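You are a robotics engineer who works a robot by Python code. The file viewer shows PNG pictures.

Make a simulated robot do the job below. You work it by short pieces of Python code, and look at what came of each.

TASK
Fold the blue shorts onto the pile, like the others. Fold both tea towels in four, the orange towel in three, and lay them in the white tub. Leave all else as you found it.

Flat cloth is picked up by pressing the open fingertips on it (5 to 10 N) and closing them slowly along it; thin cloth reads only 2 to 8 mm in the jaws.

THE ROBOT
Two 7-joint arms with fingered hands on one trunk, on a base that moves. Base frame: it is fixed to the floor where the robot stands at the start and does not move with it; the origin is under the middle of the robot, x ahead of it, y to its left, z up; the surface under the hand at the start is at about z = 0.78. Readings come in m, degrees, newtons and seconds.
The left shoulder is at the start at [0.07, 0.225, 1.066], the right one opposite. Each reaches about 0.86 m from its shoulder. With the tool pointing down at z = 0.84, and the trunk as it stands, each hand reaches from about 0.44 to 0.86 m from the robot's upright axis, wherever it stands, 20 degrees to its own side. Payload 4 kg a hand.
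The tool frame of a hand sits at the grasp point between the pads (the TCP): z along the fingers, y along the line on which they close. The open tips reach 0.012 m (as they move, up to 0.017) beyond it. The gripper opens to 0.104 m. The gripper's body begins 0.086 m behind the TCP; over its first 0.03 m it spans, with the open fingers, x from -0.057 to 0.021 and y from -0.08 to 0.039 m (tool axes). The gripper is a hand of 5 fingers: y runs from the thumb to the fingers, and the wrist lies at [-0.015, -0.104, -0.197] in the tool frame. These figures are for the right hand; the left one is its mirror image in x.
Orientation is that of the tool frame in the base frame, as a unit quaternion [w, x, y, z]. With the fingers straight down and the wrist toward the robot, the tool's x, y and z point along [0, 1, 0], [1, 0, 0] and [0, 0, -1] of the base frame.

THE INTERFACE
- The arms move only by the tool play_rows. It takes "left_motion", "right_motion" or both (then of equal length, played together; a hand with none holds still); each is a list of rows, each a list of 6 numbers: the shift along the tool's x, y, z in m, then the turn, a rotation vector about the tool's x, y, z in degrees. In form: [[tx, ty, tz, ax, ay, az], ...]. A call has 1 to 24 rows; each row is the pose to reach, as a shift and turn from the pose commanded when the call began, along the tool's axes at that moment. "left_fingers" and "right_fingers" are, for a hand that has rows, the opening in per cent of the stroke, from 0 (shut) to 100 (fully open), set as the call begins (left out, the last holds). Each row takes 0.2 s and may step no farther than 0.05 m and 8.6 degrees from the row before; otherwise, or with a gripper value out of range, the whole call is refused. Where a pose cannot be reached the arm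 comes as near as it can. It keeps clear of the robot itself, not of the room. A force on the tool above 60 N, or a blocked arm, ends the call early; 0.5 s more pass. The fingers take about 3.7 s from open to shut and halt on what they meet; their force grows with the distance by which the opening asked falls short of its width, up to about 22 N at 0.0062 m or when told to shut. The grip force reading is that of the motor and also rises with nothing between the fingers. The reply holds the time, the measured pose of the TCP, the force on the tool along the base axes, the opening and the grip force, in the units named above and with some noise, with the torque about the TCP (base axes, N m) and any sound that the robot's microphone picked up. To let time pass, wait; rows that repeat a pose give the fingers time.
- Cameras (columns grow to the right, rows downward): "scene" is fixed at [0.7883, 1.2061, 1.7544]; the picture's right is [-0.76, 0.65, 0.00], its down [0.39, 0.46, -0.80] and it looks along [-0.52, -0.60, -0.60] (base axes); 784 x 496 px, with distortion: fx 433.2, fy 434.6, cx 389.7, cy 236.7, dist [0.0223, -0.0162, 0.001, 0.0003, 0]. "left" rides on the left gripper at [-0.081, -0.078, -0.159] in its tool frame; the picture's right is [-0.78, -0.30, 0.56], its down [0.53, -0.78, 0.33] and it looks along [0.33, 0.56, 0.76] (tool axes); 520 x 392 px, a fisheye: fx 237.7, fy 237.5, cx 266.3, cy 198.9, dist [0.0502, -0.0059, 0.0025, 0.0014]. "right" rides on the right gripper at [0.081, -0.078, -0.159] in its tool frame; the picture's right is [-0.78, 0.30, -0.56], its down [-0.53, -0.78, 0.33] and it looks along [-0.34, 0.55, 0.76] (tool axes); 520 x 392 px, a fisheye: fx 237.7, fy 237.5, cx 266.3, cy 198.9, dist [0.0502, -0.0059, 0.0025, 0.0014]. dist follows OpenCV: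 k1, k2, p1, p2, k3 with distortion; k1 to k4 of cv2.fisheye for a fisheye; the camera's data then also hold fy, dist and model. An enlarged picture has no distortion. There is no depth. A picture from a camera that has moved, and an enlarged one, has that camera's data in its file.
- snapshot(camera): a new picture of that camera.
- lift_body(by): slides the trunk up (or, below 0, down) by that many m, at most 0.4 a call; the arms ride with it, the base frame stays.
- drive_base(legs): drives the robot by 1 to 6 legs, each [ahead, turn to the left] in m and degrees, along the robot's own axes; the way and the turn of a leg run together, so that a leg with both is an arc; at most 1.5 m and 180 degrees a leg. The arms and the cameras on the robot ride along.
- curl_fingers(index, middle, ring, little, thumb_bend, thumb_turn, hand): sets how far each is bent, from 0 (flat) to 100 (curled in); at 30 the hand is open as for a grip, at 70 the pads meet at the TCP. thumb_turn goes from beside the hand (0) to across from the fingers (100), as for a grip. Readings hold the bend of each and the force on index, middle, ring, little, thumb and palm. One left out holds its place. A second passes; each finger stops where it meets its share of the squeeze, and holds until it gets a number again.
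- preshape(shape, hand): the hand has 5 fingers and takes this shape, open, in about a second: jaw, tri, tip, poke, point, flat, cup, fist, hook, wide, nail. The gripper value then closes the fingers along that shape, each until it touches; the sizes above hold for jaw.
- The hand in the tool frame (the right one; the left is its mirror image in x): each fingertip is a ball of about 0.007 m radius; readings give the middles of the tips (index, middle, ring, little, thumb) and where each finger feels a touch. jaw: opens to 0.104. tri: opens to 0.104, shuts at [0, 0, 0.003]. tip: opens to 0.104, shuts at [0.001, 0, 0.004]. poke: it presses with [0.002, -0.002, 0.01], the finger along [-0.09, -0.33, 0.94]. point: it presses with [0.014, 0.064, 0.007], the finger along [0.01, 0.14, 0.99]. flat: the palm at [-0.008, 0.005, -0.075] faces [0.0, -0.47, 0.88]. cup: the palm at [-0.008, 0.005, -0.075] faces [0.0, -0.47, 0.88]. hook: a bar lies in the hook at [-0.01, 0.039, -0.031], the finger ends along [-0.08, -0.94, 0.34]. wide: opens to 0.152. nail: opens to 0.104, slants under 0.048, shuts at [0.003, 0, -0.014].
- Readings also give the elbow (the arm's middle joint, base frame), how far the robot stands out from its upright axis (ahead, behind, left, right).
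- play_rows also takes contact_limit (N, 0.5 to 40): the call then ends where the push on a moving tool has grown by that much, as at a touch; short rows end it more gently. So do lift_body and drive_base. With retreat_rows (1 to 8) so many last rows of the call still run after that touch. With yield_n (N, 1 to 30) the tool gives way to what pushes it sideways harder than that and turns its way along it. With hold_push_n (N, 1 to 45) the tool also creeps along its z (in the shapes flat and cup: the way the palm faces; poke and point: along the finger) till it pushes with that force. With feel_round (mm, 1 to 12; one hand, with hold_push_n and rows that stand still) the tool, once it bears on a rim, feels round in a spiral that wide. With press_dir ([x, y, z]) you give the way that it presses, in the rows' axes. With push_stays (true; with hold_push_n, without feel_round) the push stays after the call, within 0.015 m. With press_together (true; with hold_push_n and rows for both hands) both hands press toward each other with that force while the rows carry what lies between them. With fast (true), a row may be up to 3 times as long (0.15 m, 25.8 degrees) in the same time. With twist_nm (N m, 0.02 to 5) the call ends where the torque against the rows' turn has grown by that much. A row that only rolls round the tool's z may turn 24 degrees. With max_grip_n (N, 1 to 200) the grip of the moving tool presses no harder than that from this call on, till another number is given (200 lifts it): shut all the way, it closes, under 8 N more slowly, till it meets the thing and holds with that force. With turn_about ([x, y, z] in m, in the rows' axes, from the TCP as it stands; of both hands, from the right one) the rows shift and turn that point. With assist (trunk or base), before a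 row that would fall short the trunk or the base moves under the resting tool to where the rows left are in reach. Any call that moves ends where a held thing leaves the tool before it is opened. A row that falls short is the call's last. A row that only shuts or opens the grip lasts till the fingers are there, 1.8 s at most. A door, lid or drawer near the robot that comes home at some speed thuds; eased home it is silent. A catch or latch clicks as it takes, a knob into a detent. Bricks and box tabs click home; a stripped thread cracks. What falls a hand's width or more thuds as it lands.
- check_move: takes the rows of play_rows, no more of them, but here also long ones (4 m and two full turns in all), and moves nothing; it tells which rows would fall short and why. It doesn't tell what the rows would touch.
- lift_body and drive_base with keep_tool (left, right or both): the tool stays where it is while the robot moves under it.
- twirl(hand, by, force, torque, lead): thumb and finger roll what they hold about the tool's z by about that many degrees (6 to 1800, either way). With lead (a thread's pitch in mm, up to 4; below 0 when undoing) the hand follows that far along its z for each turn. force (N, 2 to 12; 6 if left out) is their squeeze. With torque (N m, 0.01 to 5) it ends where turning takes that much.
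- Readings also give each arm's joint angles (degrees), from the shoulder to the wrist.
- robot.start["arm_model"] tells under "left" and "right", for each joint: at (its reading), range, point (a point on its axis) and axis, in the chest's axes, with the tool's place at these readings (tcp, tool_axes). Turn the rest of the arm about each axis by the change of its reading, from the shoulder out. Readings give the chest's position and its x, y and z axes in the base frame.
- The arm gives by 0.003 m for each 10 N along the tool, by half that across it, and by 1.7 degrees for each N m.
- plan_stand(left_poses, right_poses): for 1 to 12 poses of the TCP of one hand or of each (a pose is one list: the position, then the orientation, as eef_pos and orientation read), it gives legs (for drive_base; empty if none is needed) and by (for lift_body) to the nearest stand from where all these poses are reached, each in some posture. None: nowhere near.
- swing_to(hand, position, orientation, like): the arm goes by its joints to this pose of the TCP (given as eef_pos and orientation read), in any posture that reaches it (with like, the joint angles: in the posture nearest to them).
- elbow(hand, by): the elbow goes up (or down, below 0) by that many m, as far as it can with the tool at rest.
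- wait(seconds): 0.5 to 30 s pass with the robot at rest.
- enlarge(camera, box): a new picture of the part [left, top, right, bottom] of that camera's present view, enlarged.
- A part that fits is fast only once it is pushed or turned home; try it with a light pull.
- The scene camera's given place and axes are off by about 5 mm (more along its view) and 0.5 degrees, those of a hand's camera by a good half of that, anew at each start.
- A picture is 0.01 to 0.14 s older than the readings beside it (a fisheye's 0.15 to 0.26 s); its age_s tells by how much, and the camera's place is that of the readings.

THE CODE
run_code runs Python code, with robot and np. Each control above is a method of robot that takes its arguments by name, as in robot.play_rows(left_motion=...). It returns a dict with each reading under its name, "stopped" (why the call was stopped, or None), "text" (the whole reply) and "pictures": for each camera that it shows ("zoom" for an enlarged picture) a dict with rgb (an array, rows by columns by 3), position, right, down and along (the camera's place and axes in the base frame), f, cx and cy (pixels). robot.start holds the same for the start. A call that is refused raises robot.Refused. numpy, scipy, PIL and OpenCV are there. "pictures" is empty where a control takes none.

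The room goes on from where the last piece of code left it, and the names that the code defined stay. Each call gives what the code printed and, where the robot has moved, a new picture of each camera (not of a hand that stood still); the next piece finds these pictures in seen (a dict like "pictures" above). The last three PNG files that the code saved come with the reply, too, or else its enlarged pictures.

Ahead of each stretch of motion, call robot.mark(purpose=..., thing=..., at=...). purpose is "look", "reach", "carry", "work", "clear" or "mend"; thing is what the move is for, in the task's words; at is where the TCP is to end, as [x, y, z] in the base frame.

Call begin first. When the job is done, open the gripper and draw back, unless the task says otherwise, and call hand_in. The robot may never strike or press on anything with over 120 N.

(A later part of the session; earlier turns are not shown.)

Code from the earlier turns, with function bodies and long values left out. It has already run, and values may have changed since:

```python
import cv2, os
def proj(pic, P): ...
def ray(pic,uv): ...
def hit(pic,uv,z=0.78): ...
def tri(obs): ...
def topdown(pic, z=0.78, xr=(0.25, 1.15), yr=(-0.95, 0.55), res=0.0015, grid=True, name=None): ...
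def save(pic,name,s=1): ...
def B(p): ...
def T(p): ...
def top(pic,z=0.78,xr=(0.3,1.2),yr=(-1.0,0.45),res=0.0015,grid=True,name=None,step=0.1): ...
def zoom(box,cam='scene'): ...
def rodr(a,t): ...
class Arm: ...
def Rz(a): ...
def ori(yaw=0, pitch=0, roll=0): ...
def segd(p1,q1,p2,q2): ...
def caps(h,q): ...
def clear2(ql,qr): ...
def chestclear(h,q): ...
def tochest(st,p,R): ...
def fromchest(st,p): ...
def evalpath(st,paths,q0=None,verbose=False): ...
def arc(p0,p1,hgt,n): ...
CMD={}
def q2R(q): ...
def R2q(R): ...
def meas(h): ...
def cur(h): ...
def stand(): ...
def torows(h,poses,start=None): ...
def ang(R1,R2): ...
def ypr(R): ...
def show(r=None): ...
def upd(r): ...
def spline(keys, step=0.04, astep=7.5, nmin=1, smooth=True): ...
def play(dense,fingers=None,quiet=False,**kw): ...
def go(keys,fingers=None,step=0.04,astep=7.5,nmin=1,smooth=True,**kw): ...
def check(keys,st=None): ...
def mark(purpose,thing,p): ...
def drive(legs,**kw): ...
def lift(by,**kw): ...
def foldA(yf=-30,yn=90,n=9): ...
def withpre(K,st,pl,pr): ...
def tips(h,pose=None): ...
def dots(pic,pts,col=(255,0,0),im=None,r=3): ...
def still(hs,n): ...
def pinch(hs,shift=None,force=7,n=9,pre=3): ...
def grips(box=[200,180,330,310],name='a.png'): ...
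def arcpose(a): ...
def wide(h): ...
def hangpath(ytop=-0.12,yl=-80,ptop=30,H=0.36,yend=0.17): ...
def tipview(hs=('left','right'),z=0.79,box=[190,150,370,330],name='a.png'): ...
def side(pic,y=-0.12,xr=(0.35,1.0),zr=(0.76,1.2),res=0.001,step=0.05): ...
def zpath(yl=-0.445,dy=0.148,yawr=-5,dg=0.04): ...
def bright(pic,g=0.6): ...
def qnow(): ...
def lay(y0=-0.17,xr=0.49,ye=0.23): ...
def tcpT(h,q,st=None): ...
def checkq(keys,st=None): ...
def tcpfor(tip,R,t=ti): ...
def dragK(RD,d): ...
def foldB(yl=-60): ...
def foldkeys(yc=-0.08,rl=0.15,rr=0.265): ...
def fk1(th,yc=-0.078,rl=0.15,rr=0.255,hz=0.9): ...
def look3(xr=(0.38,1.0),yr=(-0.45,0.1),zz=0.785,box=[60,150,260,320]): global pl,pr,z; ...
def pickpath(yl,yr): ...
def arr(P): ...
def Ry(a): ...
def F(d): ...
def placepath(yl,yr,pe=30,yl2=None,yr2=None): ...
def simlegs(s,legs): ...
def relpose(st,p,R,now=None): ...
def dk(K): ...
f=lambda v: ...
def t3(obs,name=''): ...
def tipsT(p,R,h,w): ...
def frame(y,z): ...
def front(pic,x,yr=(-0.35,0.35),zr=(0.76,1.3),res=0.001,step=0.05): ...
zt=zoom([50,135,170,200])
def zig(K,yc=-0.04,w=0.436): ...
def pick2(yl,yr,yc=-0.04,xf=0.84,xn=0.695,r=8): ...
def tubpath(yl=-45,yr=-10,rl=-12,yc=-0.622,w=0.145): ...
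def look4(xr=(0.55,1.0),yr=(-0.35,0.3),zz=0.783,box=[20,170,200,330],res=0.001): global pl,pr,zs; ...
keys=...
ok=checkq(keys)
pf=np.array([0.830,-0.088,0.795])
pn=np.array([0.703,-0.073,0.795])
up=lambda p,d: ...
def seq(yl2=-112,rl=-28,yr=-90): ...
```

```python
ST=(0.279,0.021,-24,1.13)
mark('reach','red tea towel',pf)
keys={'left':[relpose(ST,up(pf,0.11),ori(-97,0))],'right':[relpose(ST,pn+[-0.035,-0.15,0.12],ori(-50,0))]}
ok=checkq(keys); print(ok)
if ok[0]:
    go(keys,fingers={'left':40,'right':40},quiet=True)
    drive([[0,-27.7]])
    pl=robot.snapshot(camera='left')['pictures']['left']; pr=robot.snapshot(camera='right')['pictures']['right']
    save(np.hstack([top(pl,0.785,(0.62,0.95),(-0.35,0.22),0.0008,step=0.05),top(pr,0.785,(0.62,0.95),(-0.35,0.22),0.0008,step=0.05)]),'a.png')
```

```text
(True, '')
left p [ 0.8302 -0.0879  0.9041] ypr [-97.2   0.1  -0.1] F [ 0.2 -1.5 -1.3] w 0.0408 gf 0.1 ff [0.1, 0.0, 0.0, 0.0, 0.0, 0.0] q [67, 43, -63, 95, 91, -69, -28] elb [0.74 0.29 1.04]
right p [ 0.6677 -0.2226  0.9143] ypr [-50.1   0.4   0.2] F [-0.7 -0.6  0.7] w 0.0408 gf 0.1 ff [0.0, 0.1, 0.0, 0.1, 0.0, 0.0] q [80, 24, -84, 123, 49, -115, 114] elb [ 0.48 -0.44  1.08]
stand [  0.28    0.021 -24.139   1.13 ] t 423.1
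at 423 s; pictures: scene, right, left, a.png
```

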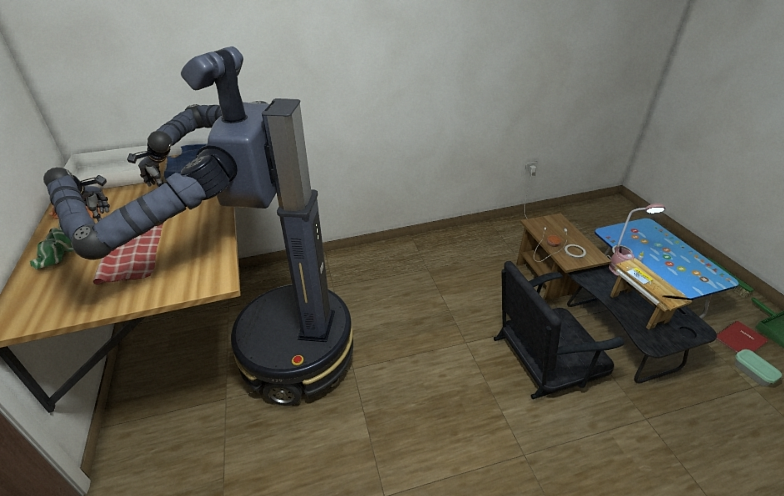

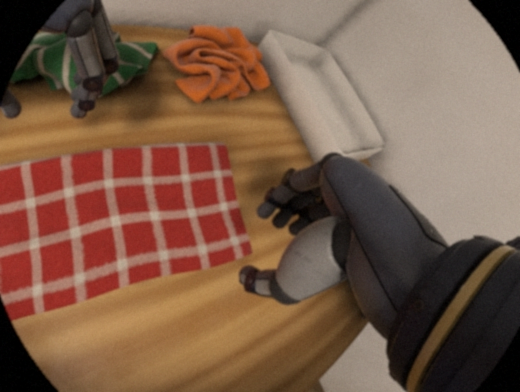

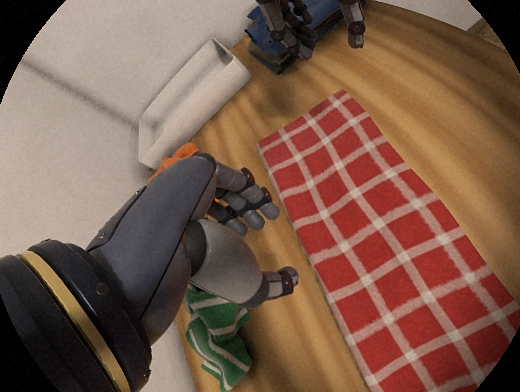

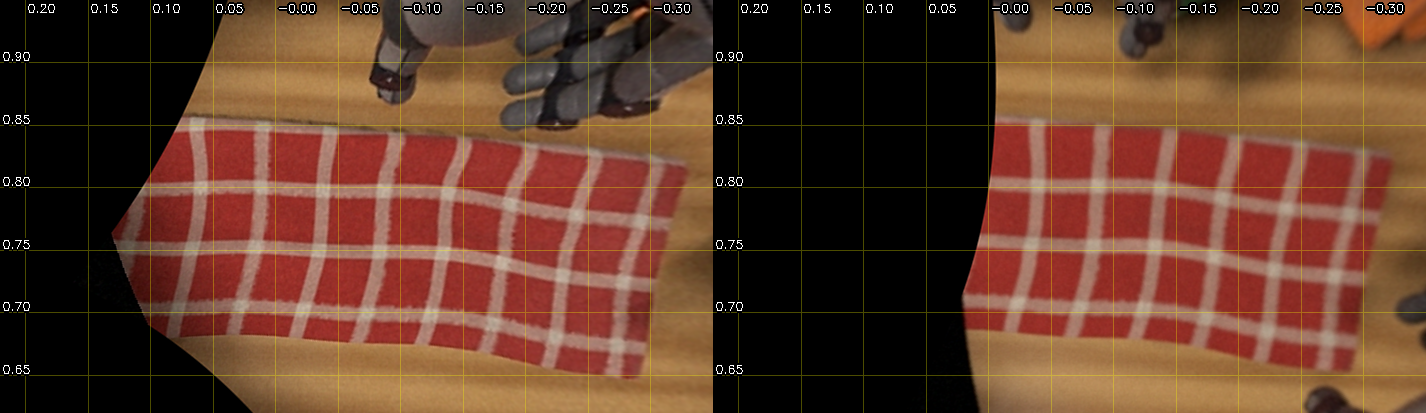

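```python
pf=np.array([0.828,-0.090,0.795]); pn=np.array([0.703,-0.071,0.795])
go({'left':[(up(pf,0.04),ori(-97,0)),(up(pf,0.004),ori(-97,0))]},step=0.035,quiet=True)
pinch(['left'],force=7)
CMD.clear()
keys={'left':[(up(pf,0.010),ori(-102,0,-10)),(up(pf,0.016),ori(-110,0,-26)),(up(pf,0.016),ori(-110,0,-26))],
      'right':[(pn+[-0.02,-0.09,0.10],ori(-64,0)),(pn+[-0.008,-0.03,0.07],ori(-78,0)),(up(pn,0.03),ori(-86,0))]}
ok=checkq({'left':keys['left']+keys['left'][-1:],'right':keys['right']+[(pn,ori(-86,0))]}); print(ok)
if ok[0]:
    go(keys,step=0.03)
    zz=tipview(z=0.783,box=[170,140,380,350])
```

```text
left p [ 0.8277 -0.092   0.7951] ypr [-97.1   0.3   0.1] F [ 0.7 -1.7  4.9] w 0.0411 gf 0.1 ff [0.0, 0.1, 0.1, 0.0, 0.1, 0.1] q [57, 41, -65, 90, 86, -59, -35] elb [0.72 0.29 0.99]
right p [ 0.6674 -0.2228  0.9144] ypr [-50.1   0.4   0.2] F [-0.4 -0.5  0.9] w 0.0408 gf 0.1 ff [0.0, 0.1, 0.0, 0.1, 0.0, 0.0] q [80, 24, -84, 123, 49, -115, 114] elb [ 0.48 -0.44  1.08]
stand [  0.279   0.021 -24.114   1.13 ] t 426.1
left p [ 0.8274 -0.0917  0.7939] ypr [-97.1   0.2   0.2] F [ 3.  -1.   7.1] w 0.0 gf 21.8 ff [0.0, 0.1, 0.1, 0.1, 0.0, 0.0] q [56, 41, -65, 90, 85, -59, -35] elb [0.72 0.29 0.99]
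right p [ 0.6671 -0.2228  0.9146] ypr [-50.1   0.4   0.2] F [-0.5 -0.5  0.9] w 0.0408 gf 0.0 ff [0.0, 0.1, 0.0, 0.0, 0.0, 0.0] q [80, 24, -84, 123, 49, -115, 114] elb [ 0.48 -0.44  1.08]
stand [  0.279   0.021 -24.118   1.13 ] t 430.1
(True, '')
left p [ 0.8278 -0.0901  0.8077] ypr [-109.7   -0.1  -26.3] F [ 0.4 -0.3 -1.7] w 0.0 gf 22.0 ff [0.0, 0.0, 0.0, 0.0, 0.0, 0.0] q [64, 25, -65, 54, 108, -89, -54] elb [0.74 0.19 1.  ]
right p [ 0.7032 -0.0719  0.8247] ypr [-85.6   0.1   0. ] F [-0.4 -1.2  1.1] w 0.0408 gf 0.1 ff [0.0, 0.0, 0.0, 0.1, 0.0, 0.0] q [82, -13, -101, 83, 69, -115, 157] elb [ 0.57 -0.26  1.08]
stand [  0.279   0.021 -24.118   1.128] t 432.7
at 433 s; pictures: scene, right, left, a.png
```

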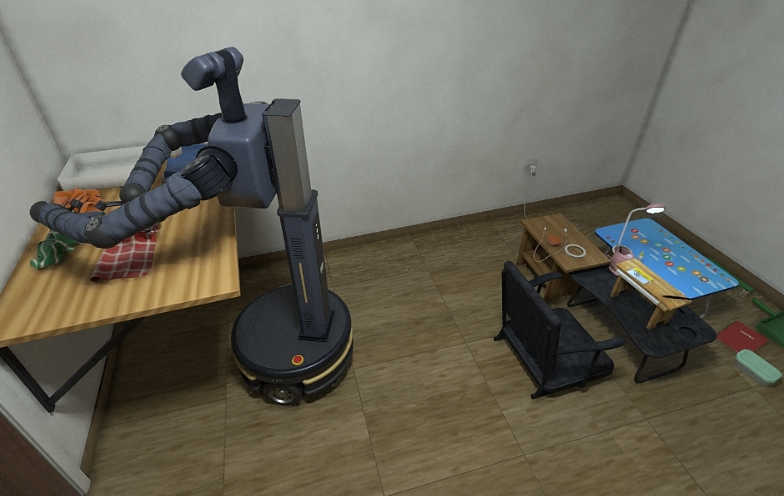

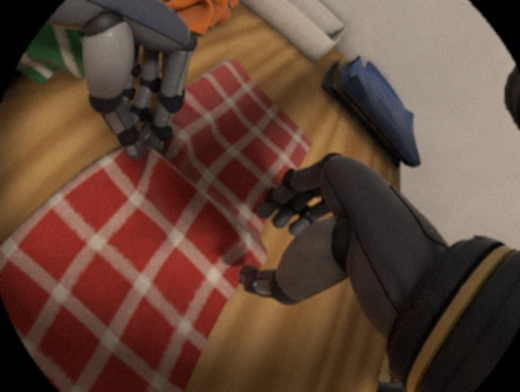

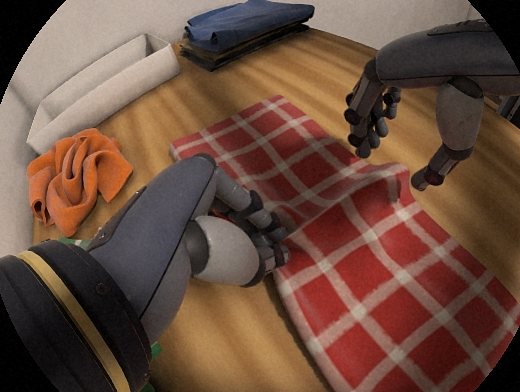

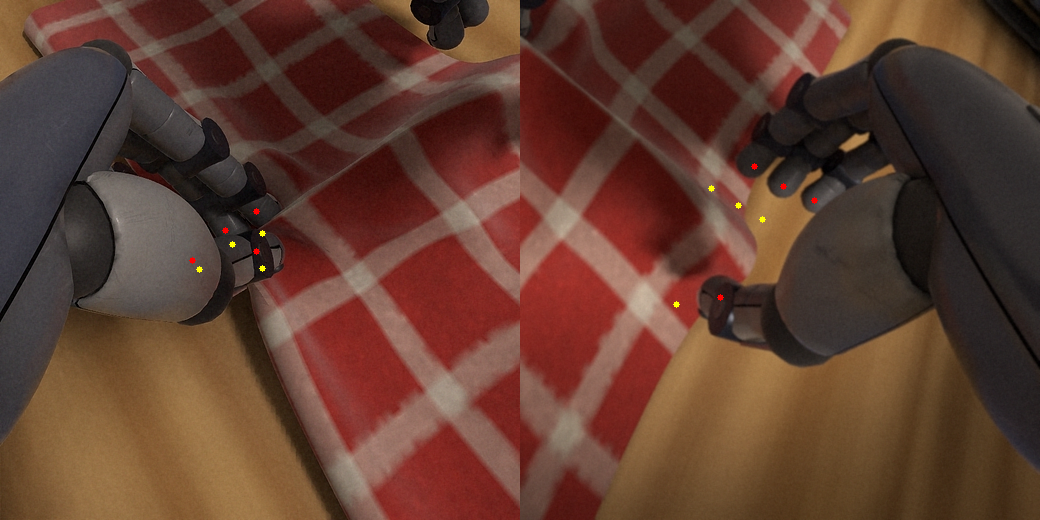

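```python
pn=np.array([0.709,-0.072,0.795])
keys={'right':[(up(pn,0.004),ori(-86,0))]}
ok=checkq(keys); print(ok)
go(keys,step=0.02,quiet=True)
pinch(['right'],force=7)
CMD.pop('right',None)
mark('carry','red tea towel',(0.765,-0.55,0.88))
keys={'left':[(up(pf,0.10),ori(-108,0,-26))],'right':[(up(pn,0.10),ori(-84,0,3))]}
ok=checkq(keys); print(ok)
if ok[0]:
    go(keys,step=0.025)
```

```text
(True, '')
left p [ 0.8278 -0.0901  0.8078] ypr [-109.7   -0.1  -26.3] F [-0.4 -1.1 -1.3] w 0.0 gf 22.3 ff [0.1, 0.1, 0.0, 0.0, 0.0, 0.1] q [64, 25, -65, 54, 107, -89, -54] elb [0.74 0.19 1.  ]
right p [ 0.7094 -0.0727  0.7937] ypr [-85.6   0.2   0. ] F [-0.2 -0.6  3.8] w 0.0408 gf 0.0 ff [0.0, 0.0, 0.0, 0.1, 0.1, 0.1] q [76, -13, -101, 80, 62, -114, 155] elb [ 0.57 -0.25  1.05]
stand [  0.279   0.021 -24.118   1.129] t 434.4
left p [ 0.8274 -0.0901  0.8081] ypr [-109.7   -0.1  -26.3] F [ 0.3 -1.4 -1.8] w 0.0 gf 22.6 ff [0.1, 0.0, 0.0, 0.0, 0.0, 0.0] q [64, 25, -65, 54, 107, -89, -54] elb [0.74 0.19 1.  ]
right p [ 0.7088 -0.0728  0.7941] ypr [-85.6   0.2   0.1] F [-1.2 -1.5  7. ] w 0.0 gf 22.5 ff [0.0, 0.0, 0.0, 0.0, 0.1, 0.0] q [76, -13, -101, 80, 62, -114, 155] elb [ 0.57 -0.25  1.05]
stand [  0.279   0.021 -24.118   1.129] t 438.2
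(True, '')
left p [ 0.8283 -0.0901  0.8916] ypr [-108.1   -0.2  -26.2] F [-1.4 -1.1 -2. ] w 0.0 gf 21.7 ff [0.0, 0.0, 0.1, 0.0, 0.0, 0.0] q [70, 28, -62, 62, 110, -92, -44] elb [0.75 0.21 1.03]
right p [ 0.7091 -0.0723  0.8925] ypr [-84.1  -0.2   2.9] F [ 0.1  0.6 -0.2] w 0.0 gf 22.6 ff [0.0, 0.0, 0.0, 0.0, 0.1, 0.1] q [91, -12, -98, 88, 76, -115, 158] elb [ 0.58 -0.26  1.13]
stand [  0.279   0.021 -24.118   1.13 ] t 439.7
at 440 s; pictures: scene, right, left
```

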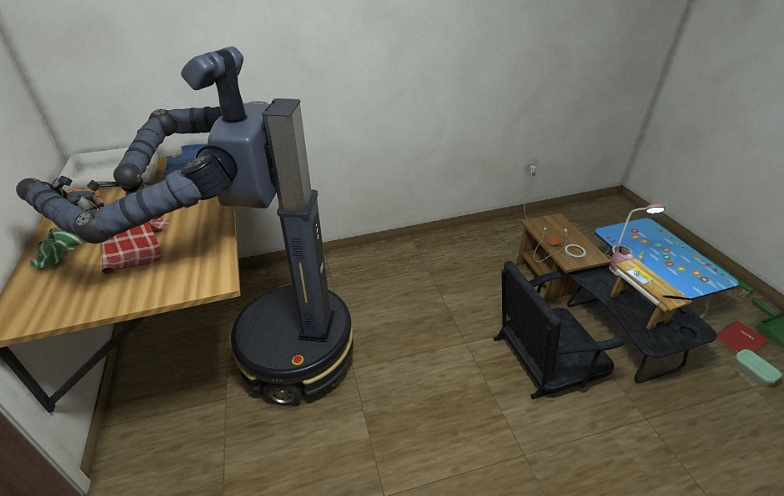

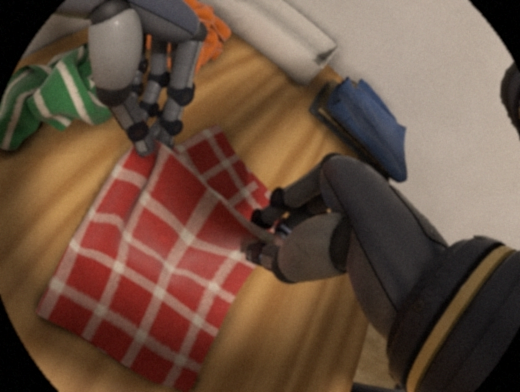

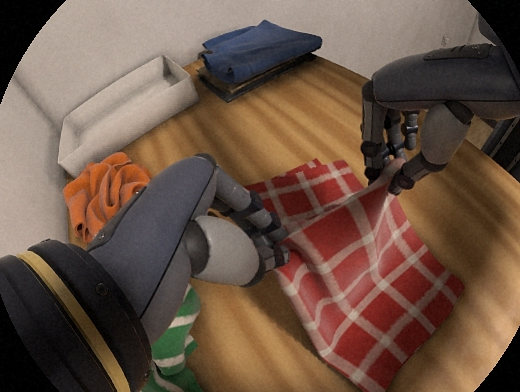

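```python
zc=zoom([215,150,385,410]); st=stand()
im=zc['rgb'].copy()
def rp(a,w,z): return np.array([st[0],st[1],0])+Rz(st[2])@np.array([a,w,0])+[0,0,z]
for a,w,c in [(0,0,(255,0,0)),(-0.05,0.06,(255,255,0)),(-0.10,0.06,(0,255,0)),(-0.15,0.06,(0,255,255)),(-0.2,0.06,(255,0,255)),(-0.2,-0.06,(255,255,255))]:
    uv=proj(zc,B(np.array([rp(a,w,z) for z in (0.25,0.78,1.0)])))
    for i in range(2): cv2.line(im,tuple(uv[i].astype(int)),tuple(uv[i+1].astype(int)),c,1)
    cv2.circle(im,tuple(uv[1].astype(int)),3,c,-1)
save(bright(im,1.5),'a.png',1.6)
```

```text
at 440 s; pictures: a.png
```

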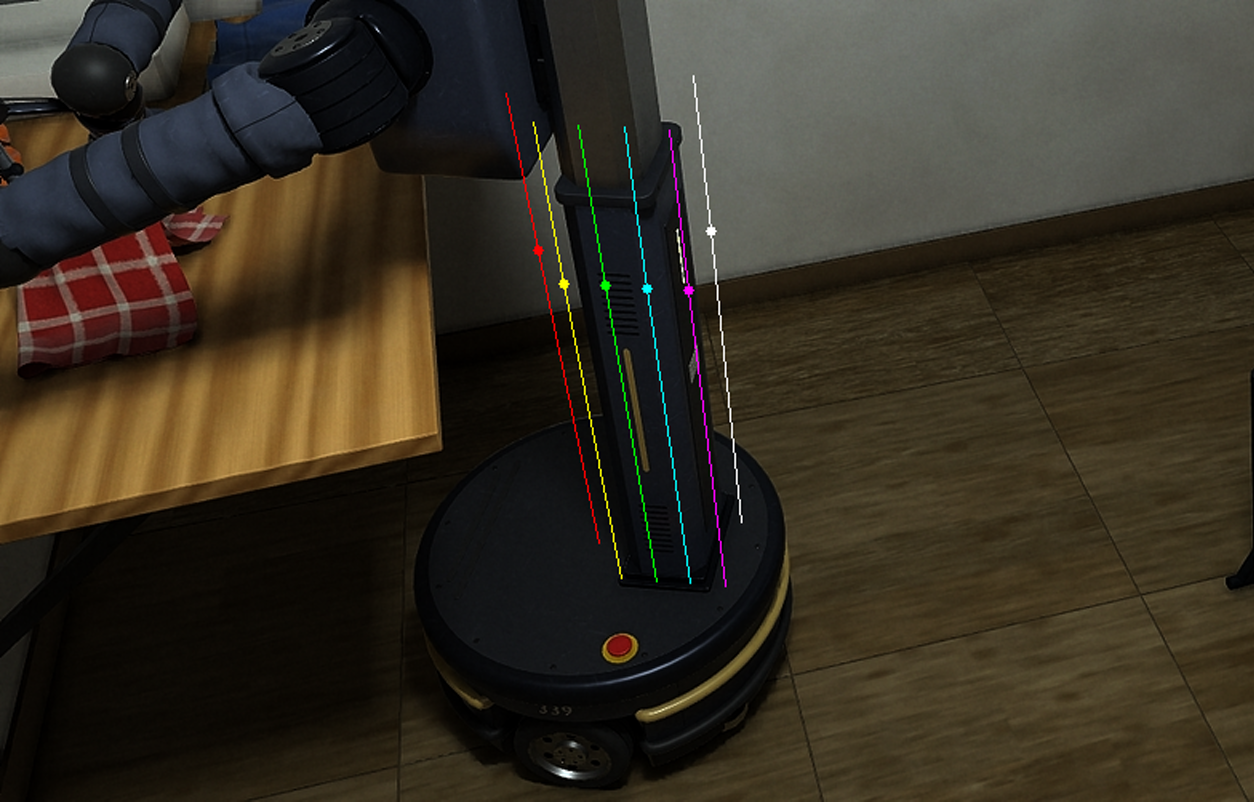

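```python
zl=zoom([50,45,210,185],'left'); save(zl,'a.png',2)
zt2=zoom([50,135,170,200]); save(zt2,'b.png',1.3)
```

```text
at 440 s; pictures: a.png, b.png
```

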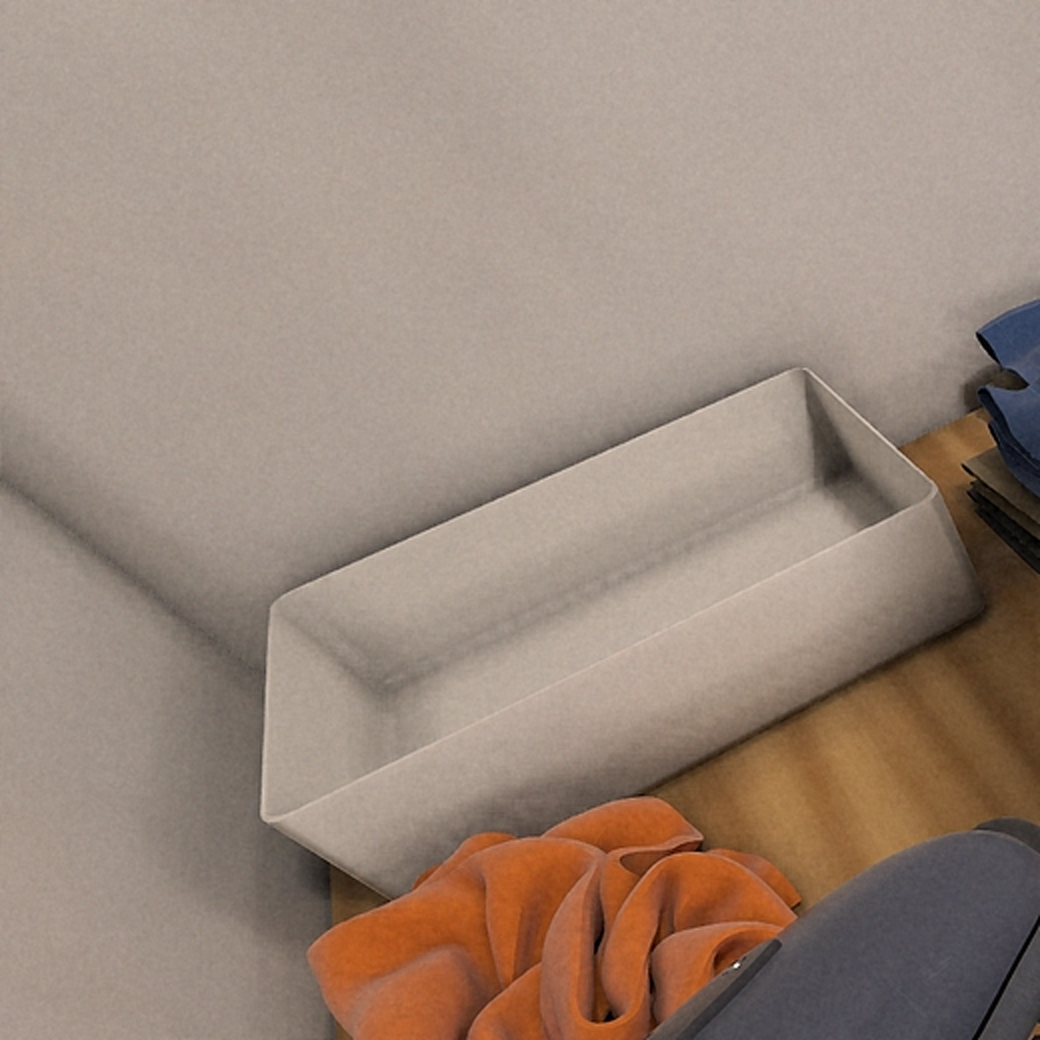

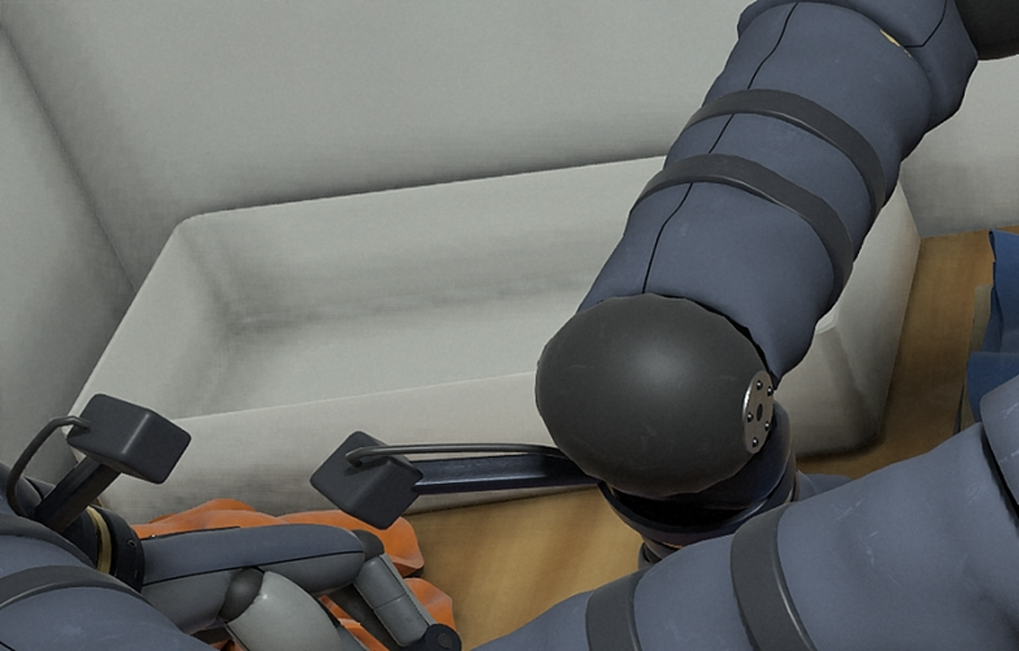

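```python
t3([(zl,(935,488),2),(zt,(833,327),1.3)],'near left'); t3([(zl,(804,368),2),(zt,(879,133),1.3)],'near right'); t3([(zl,(275,603),2),(zt2,(184,220),1.3)],'far right')
for uv in [(935,488),(804,368),(275,603),(263,820)]: print(T(hit(zl,(uv[0]/2,uv[1]/2),0.862)).round(3))
for uv in [(983,612),(650,787)]: print('foot',T(hit(zl,(uv[0]/2,uv[1]/2),0.7805)).round(3))
for uv in [(840,480),(385,688)]: print('floor',T(hit(zl,(uv[0]/2,uv[1]/2),0.785)).round(3))
QN=qnow()
def tubpath(yl=-25,yr=-5,rl=-22,yc=-0.622,w=0.122,K=[(0.95,1.12,10),(1.0,1.02,15),(0.90,0.95,22),(0.80,0.885,28),(0.765,0.87,28),(0.74,0.93,28)]):
    return {'left':[((x,yc+w/2,z),ori(yl,p,rl)) for x,z,p in K],'right':[((x,yc-w/2,z),ori(yr,p,0)) for x,z,p in K]}
for st in [(0.39,-0.065,-30,1.13),(0.39,-0.085,-28,1.13),(0.385,-0.10,-30,1.13),(0.385,-0.12,-31,1.13),(0.385,-0.12,-25,1.13)]:
    print(st,F(evalpath(st,arr(tubpath()))),checkq(arr(tubpath()),st))
```

```text
near left [ 0.7363 -0.5349  0.8469] [0.0023 0.0023]
near right [ 0.7338 -0.7683  0.8498] [0.0027 0.0027]
far right [ 1.0752 -0.7534  0.8561] [0.0051 0.0051]
[ 0.743 -0.505  0.862]
[ 0.74  -0.735  0.862]
[ 1.076 -0.739  0.862]
[ 1.079 -0.507  0.862]
foot [ 0.743 -0.526  0.78 ]
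foot [ 0.957 -0.53   0.78 ]
floor [ 0.75  -0.764  0.785]
floor [ 1.085 -0.781  0.785]
(0.39, -0.065, -30, 1.13) {'err': 0.0019, 'arms': 0.011, 'chest': 0.005, 'margin': 5.0, 'elb_y': -0.6, 'elb_z': 0.96} (True, '')
(0.39, -0.085, -28, 1.13) {'err': 0.0002, 'arms': 0.011, 'chest': 0.007, 'margin': 9.0, 'elb_y': -0.64, 'elb_z': 0.95} (True, '')
(0.385, -0.1, -30, 1.13) {'err': 0.0002, 'arms': 0.011, 'chest': 0.014, 'margin': 13.0, 'elb_y': -0.65, 'elb_z': 0.95} (True, '')
(0.385, -0.12, -31, 1.13) {'err': 0.0002, 'arms': 0.011, 'chest': 0.019, 'margin': 17.0, 'elb_y': -0.67, 'elb_z': 0.94} (True, '')
(0.385, -0.12, -25, 1.13) {'err': 0.0002, 'arms': 0.011, 'chest': 0.008, 'margin': 11.0, 'elb_y': -0.68, 'elb_z': 0.94} (True, '')
at 440 s; pictures: scene
```

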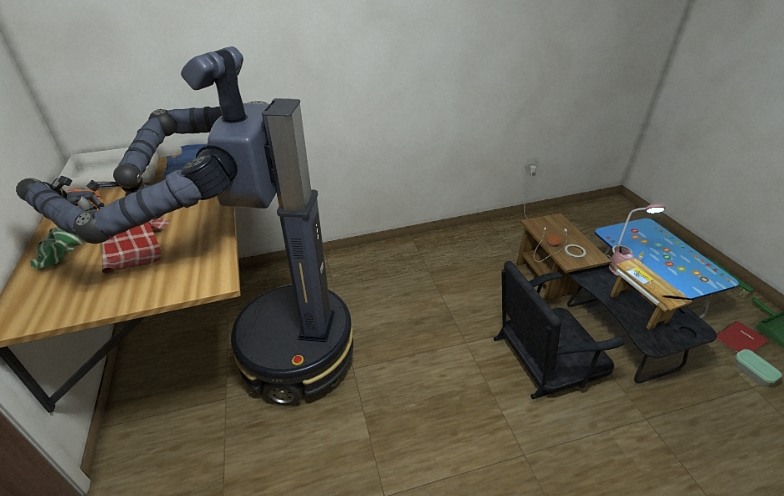

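```python
def pair(c,phi,w,dl=-20,dr=0,pitch=0,rl=-22,rr=2):
    c=np.array(c,float); d=Rz(phi)@np.array([0,1,0])*w/2
    return (c+d,ori(phi+dl,pitch,rl)),(c-d,ori(phi+dr,pitch,rr))
def pk(L): return {'left':[a for a,b in L],'right':[b for a,b in L]}
W=0.122
keys=pk([pair((0.768,-0.085,1.0),-96,W,-13,12,0,-26,3),pair((0.775,-0.10,1.08),-70,W,-16,8,2,-25,3),pair((0.79,-0.125,1.115),-30,W,-20,3,6,-24,3),pair((0.81,-0.15,1.12),4,W,-24,-2,10,-23,2)])
D=spline(keys,0.03,6); print(len(D['left']))
ok=checkq({h:v[::2] for h,v in D.items()}); print(ok)
if ok[0]:
    play(D,quiet=True)
    drive([[0,-25],[0.161,0],[0,19]])
    pl=robot.snapshot(camera='left')['pictures']['left']; pr=robot.snapshot(camera='right')['pictures']['right']
    save(np.hstack([top(pl,0.857,(0.68,1.13),(-0.8,-0.45),0.0008,step=0.05),top(pr,0.857,(0.68,1.13),(-0.8,-0.45),0.0008,step=0.05)]),'a.png')
    save(zoom([30,90,170,230]),'c.png')
```

```text
19
(True, '')
left p [ 0.8939 -0.2713  1.1161] ypr [-26.5   9.8 -22.9] F [ 1.1 -3.5 -2.3] w 0.0 gf 21.7 ff [0.0, 0.0, 0.0, 0.1, 0.0, 0.0] q [92, 49, -64, 121, 65, -81, 80] elb [0.88 0.15 1.15]
right p [ 0.8885 -0.3933  1.1174] ypr [-4.9 10.2  2.2] F [0.3 1.  0.1] w 0.0 gf 22.0 ff [0.1, 0.0, 0.0, 0.0, 0.1, 0.0] q [113, 27, -92, 96, 78, -62, 52] elb [ 0.5  -0.58  1.25]
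stand [  0.383  -0.101 -30.59    1.13 ] t 448.8
at 450 s; pictures: scene, right, left, a.png, c.png
```

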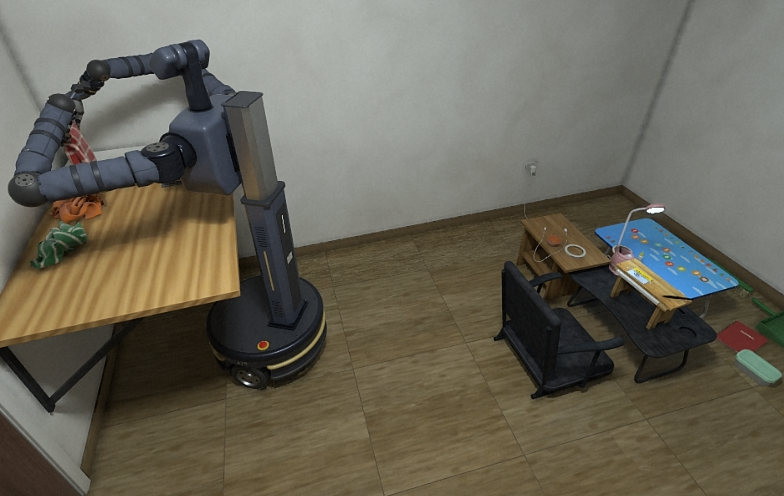

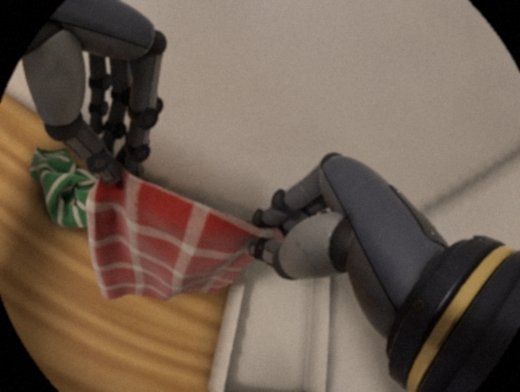

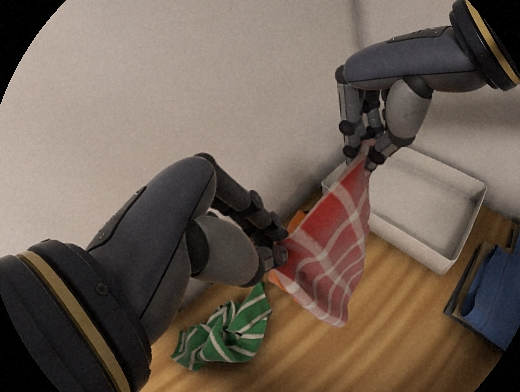

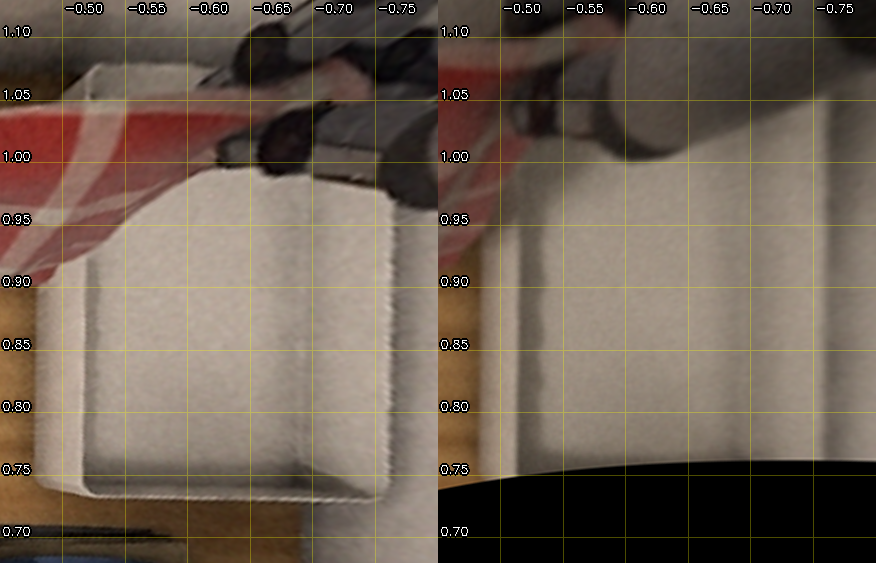

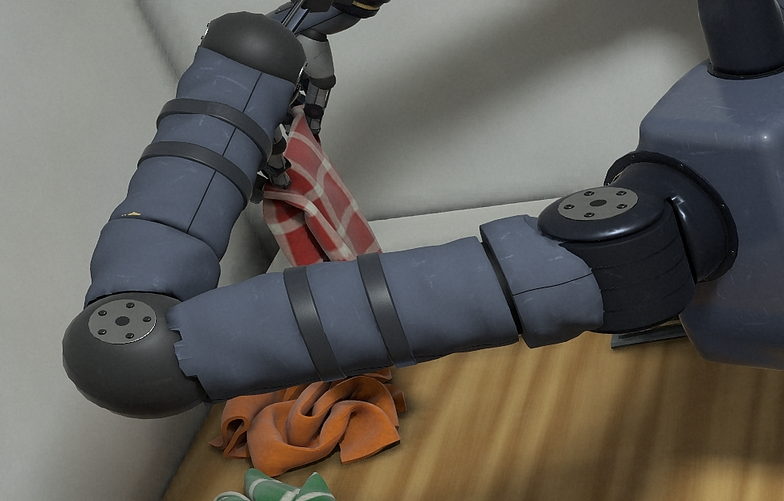

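```python
zl=zoom([255,140,400,335],'left'); zr=zoom([75,160,285,310],'right')
save(np.hstack([bright(zl,1.2),bright(zr,1.3)]),'a.png',1.6)
t3([(pl,(343,325),1),(pr,(105,297),1)],'bl')
```

```text
bl [ 0.8303 -0.2893  0.9245] [0.002 0.002]
at 452 s; pictures: a.png
```

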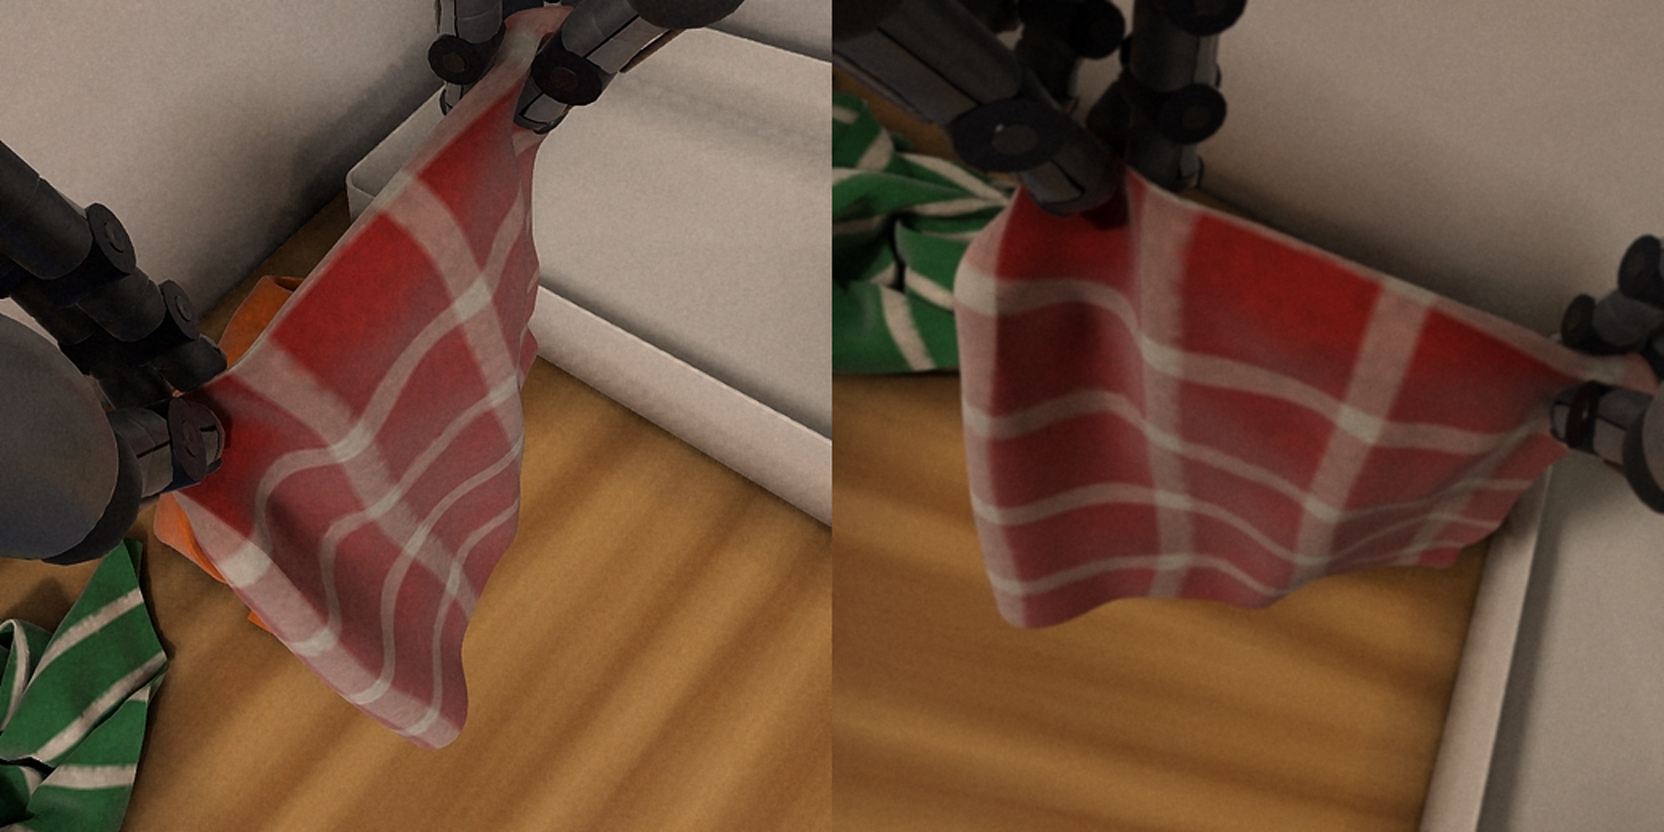

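```python
def tp(K,yc=-0.636,w=W,dl=-25,dr=-5,rl=-22,rr=0): return pk([pair((x,yc,z),0,w,dl,dr,p,rl,rr) for x,z,p in K])
KA=pk([pair((0.93,-0.48,1.125),0,W,-25,-5,14,-22,1)]); KB=tp([(0.985,1.11,20),(1.015,1.05,25),(1.018,0.992,26)])
KC=tp([(0.96,0.985,27),(0.91,0.975,28),(0.85,0.935,28),(0.80,0.875,28)])
keys={h:KA[h]+KB[h] for h in KA}
QN=qnow(); print(F(evalpath(stand(),{h:keys[h]+KC[h] for h in keys})))
ok=checkq({h:keys[h]+KC[h] for h in keys}); print(ok)
if ok[0]:
    go(keys,step=0.025)
    pl=robot.snapshot(camera='left')['pictures']['left']; pr=robot.snapshot(camera='right')['pictures']['right']
    save(np.hstack([bright(pl,1.2),bright(pr,1.3)]),'a.png',1.6)
    save(zoom([40,100,170,210]),'c.png',1.2)
```

```text
{'err': 0.0001, 'arms': 0.017, 'chest': 0.02, 'margin': 17.0, 'elb_y': -0.63, 'elb_z': 0.94}
(True, '')
left p [ 1.0198 -0.5743  0.9922] ypr [-25.1  25.9 -21.9] F [ 2.7 -1.  -1.1] w 0.0 gf 21.8 ff [0.0, 0.0, 0.0, 0.0, 0.0, 0.0] q [83, 2, -80, 53, 27, -45, 80] elb [ 0.84 -0.12  1.09]
right p [ 1.0177 -0.6971  0.9918] ypr [-5.2 26.  -0. ] F [-0.5  1.1  1.6] w 0.0 gf 22.0 ff [0.0, 0.1, 0.0, 0.0, 0.0, 0.0] q [86, 21, -77, 32, 102, -33, -27] elb [ 0.55 -0.57  1.11]
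stand [  0.384  -0.1   -30.606   1.13 ] t 456.5
at 457 s; pictures: scene, right, left, a.png, c.png
```

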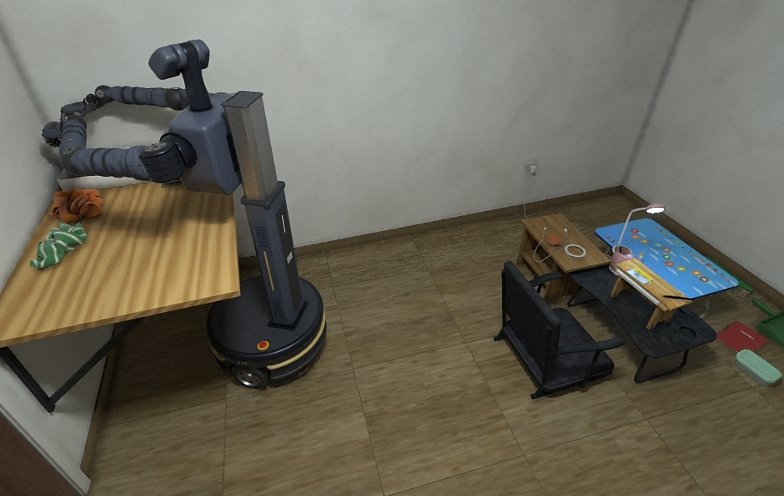

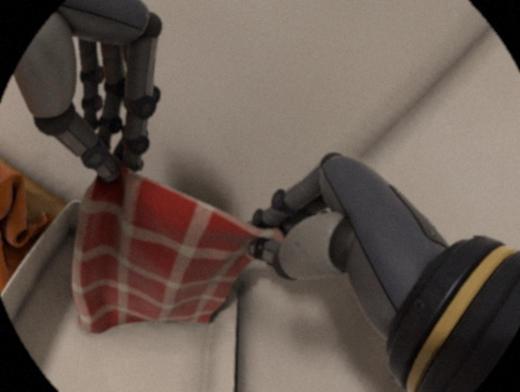

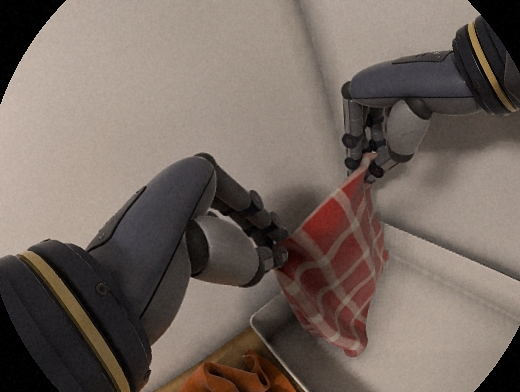

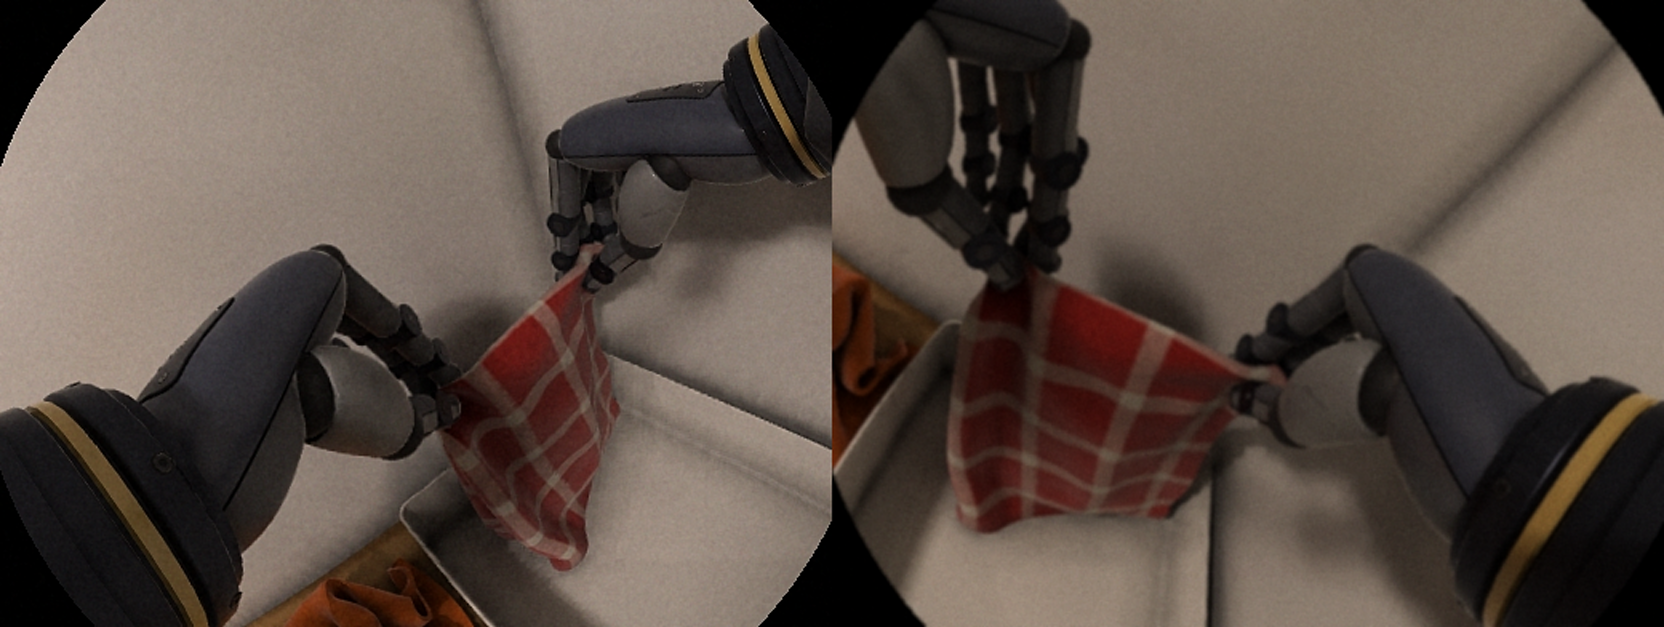

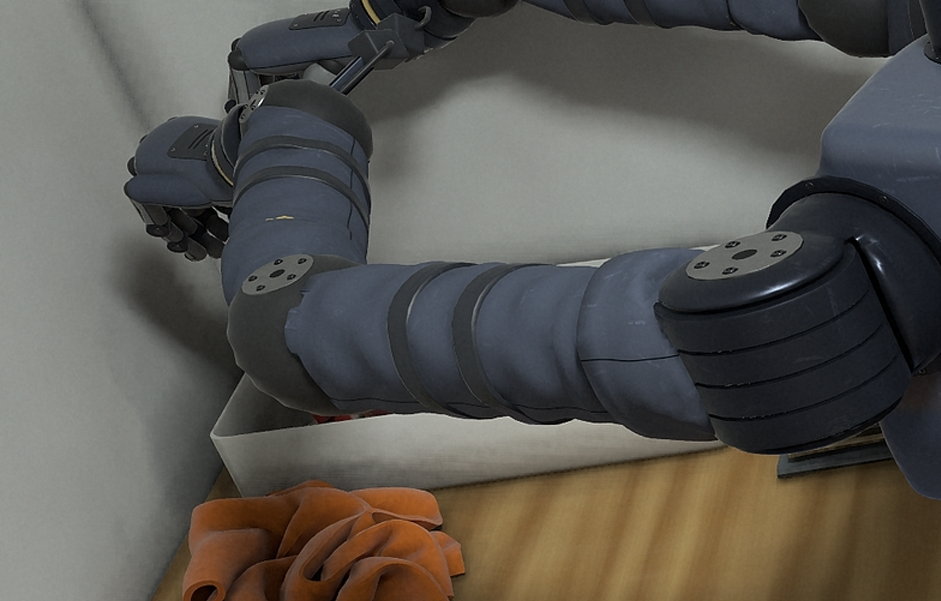

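```python
t3([(pl,(352,355),1),(pr,(95,332),1)],'bl'); t3([(pl,(387,256),1),(pr,(210,322),1)],'br')
KC=tp([(0.97,0.982,27),(0.915,0.968,28),(0.86,0.935,28),(0.825,0.90,28)])
ok=checkq(KC); print(ok)
if ok[0]:
    go(KC,step=0.02)
    pl=robot.snapshot(camera='left')['pictures']['left']; pr=robot.snapshot(camera='right')['pictures']['right']
    save(np.hstack([bright(pl,1.2),bright(pr,1.3)]),'a.png',1.6)
    save(zoom([50,110,180,210]),'c.png',1.2)
```

```text
bl [ 0.9952 -0.6118  0.685 ] [0.0003 0.0003]
br [ 1.0347 -0.7594  0.7863] [0.0029 0.0029]
(True, '')
left p [ 0.8259 -0.5742  0.9004] ypr [-25.   27.9 -22.2] F [ 2.2 -2.  -1.2] w 0.0 gf 22.0 ff [0.1, 0.1, 0.0, 0.0, 0.0, 0.0] q [71, -2, -90, 80, 4, -70, 105] elb [ 0.81 -0.13  1.02]
right p [ 0.8247 -0.696   0.9003] ypr [-4.9 27.7 -0.2] F [0.6 0.4 0.5] w 0.0 gf 21.9 ff [0.0, 0.0, 0.0, 0.0, 0.0, 0.0] q [77, 61, -89, 88, 77, -14, 7] elb [ 0.34 -0.66  1.09]
stand [  0.384  -0.1   -30.606   1.129] t 460.2
at 460 s; pictures: scene, right, left, a.png, c.png
```

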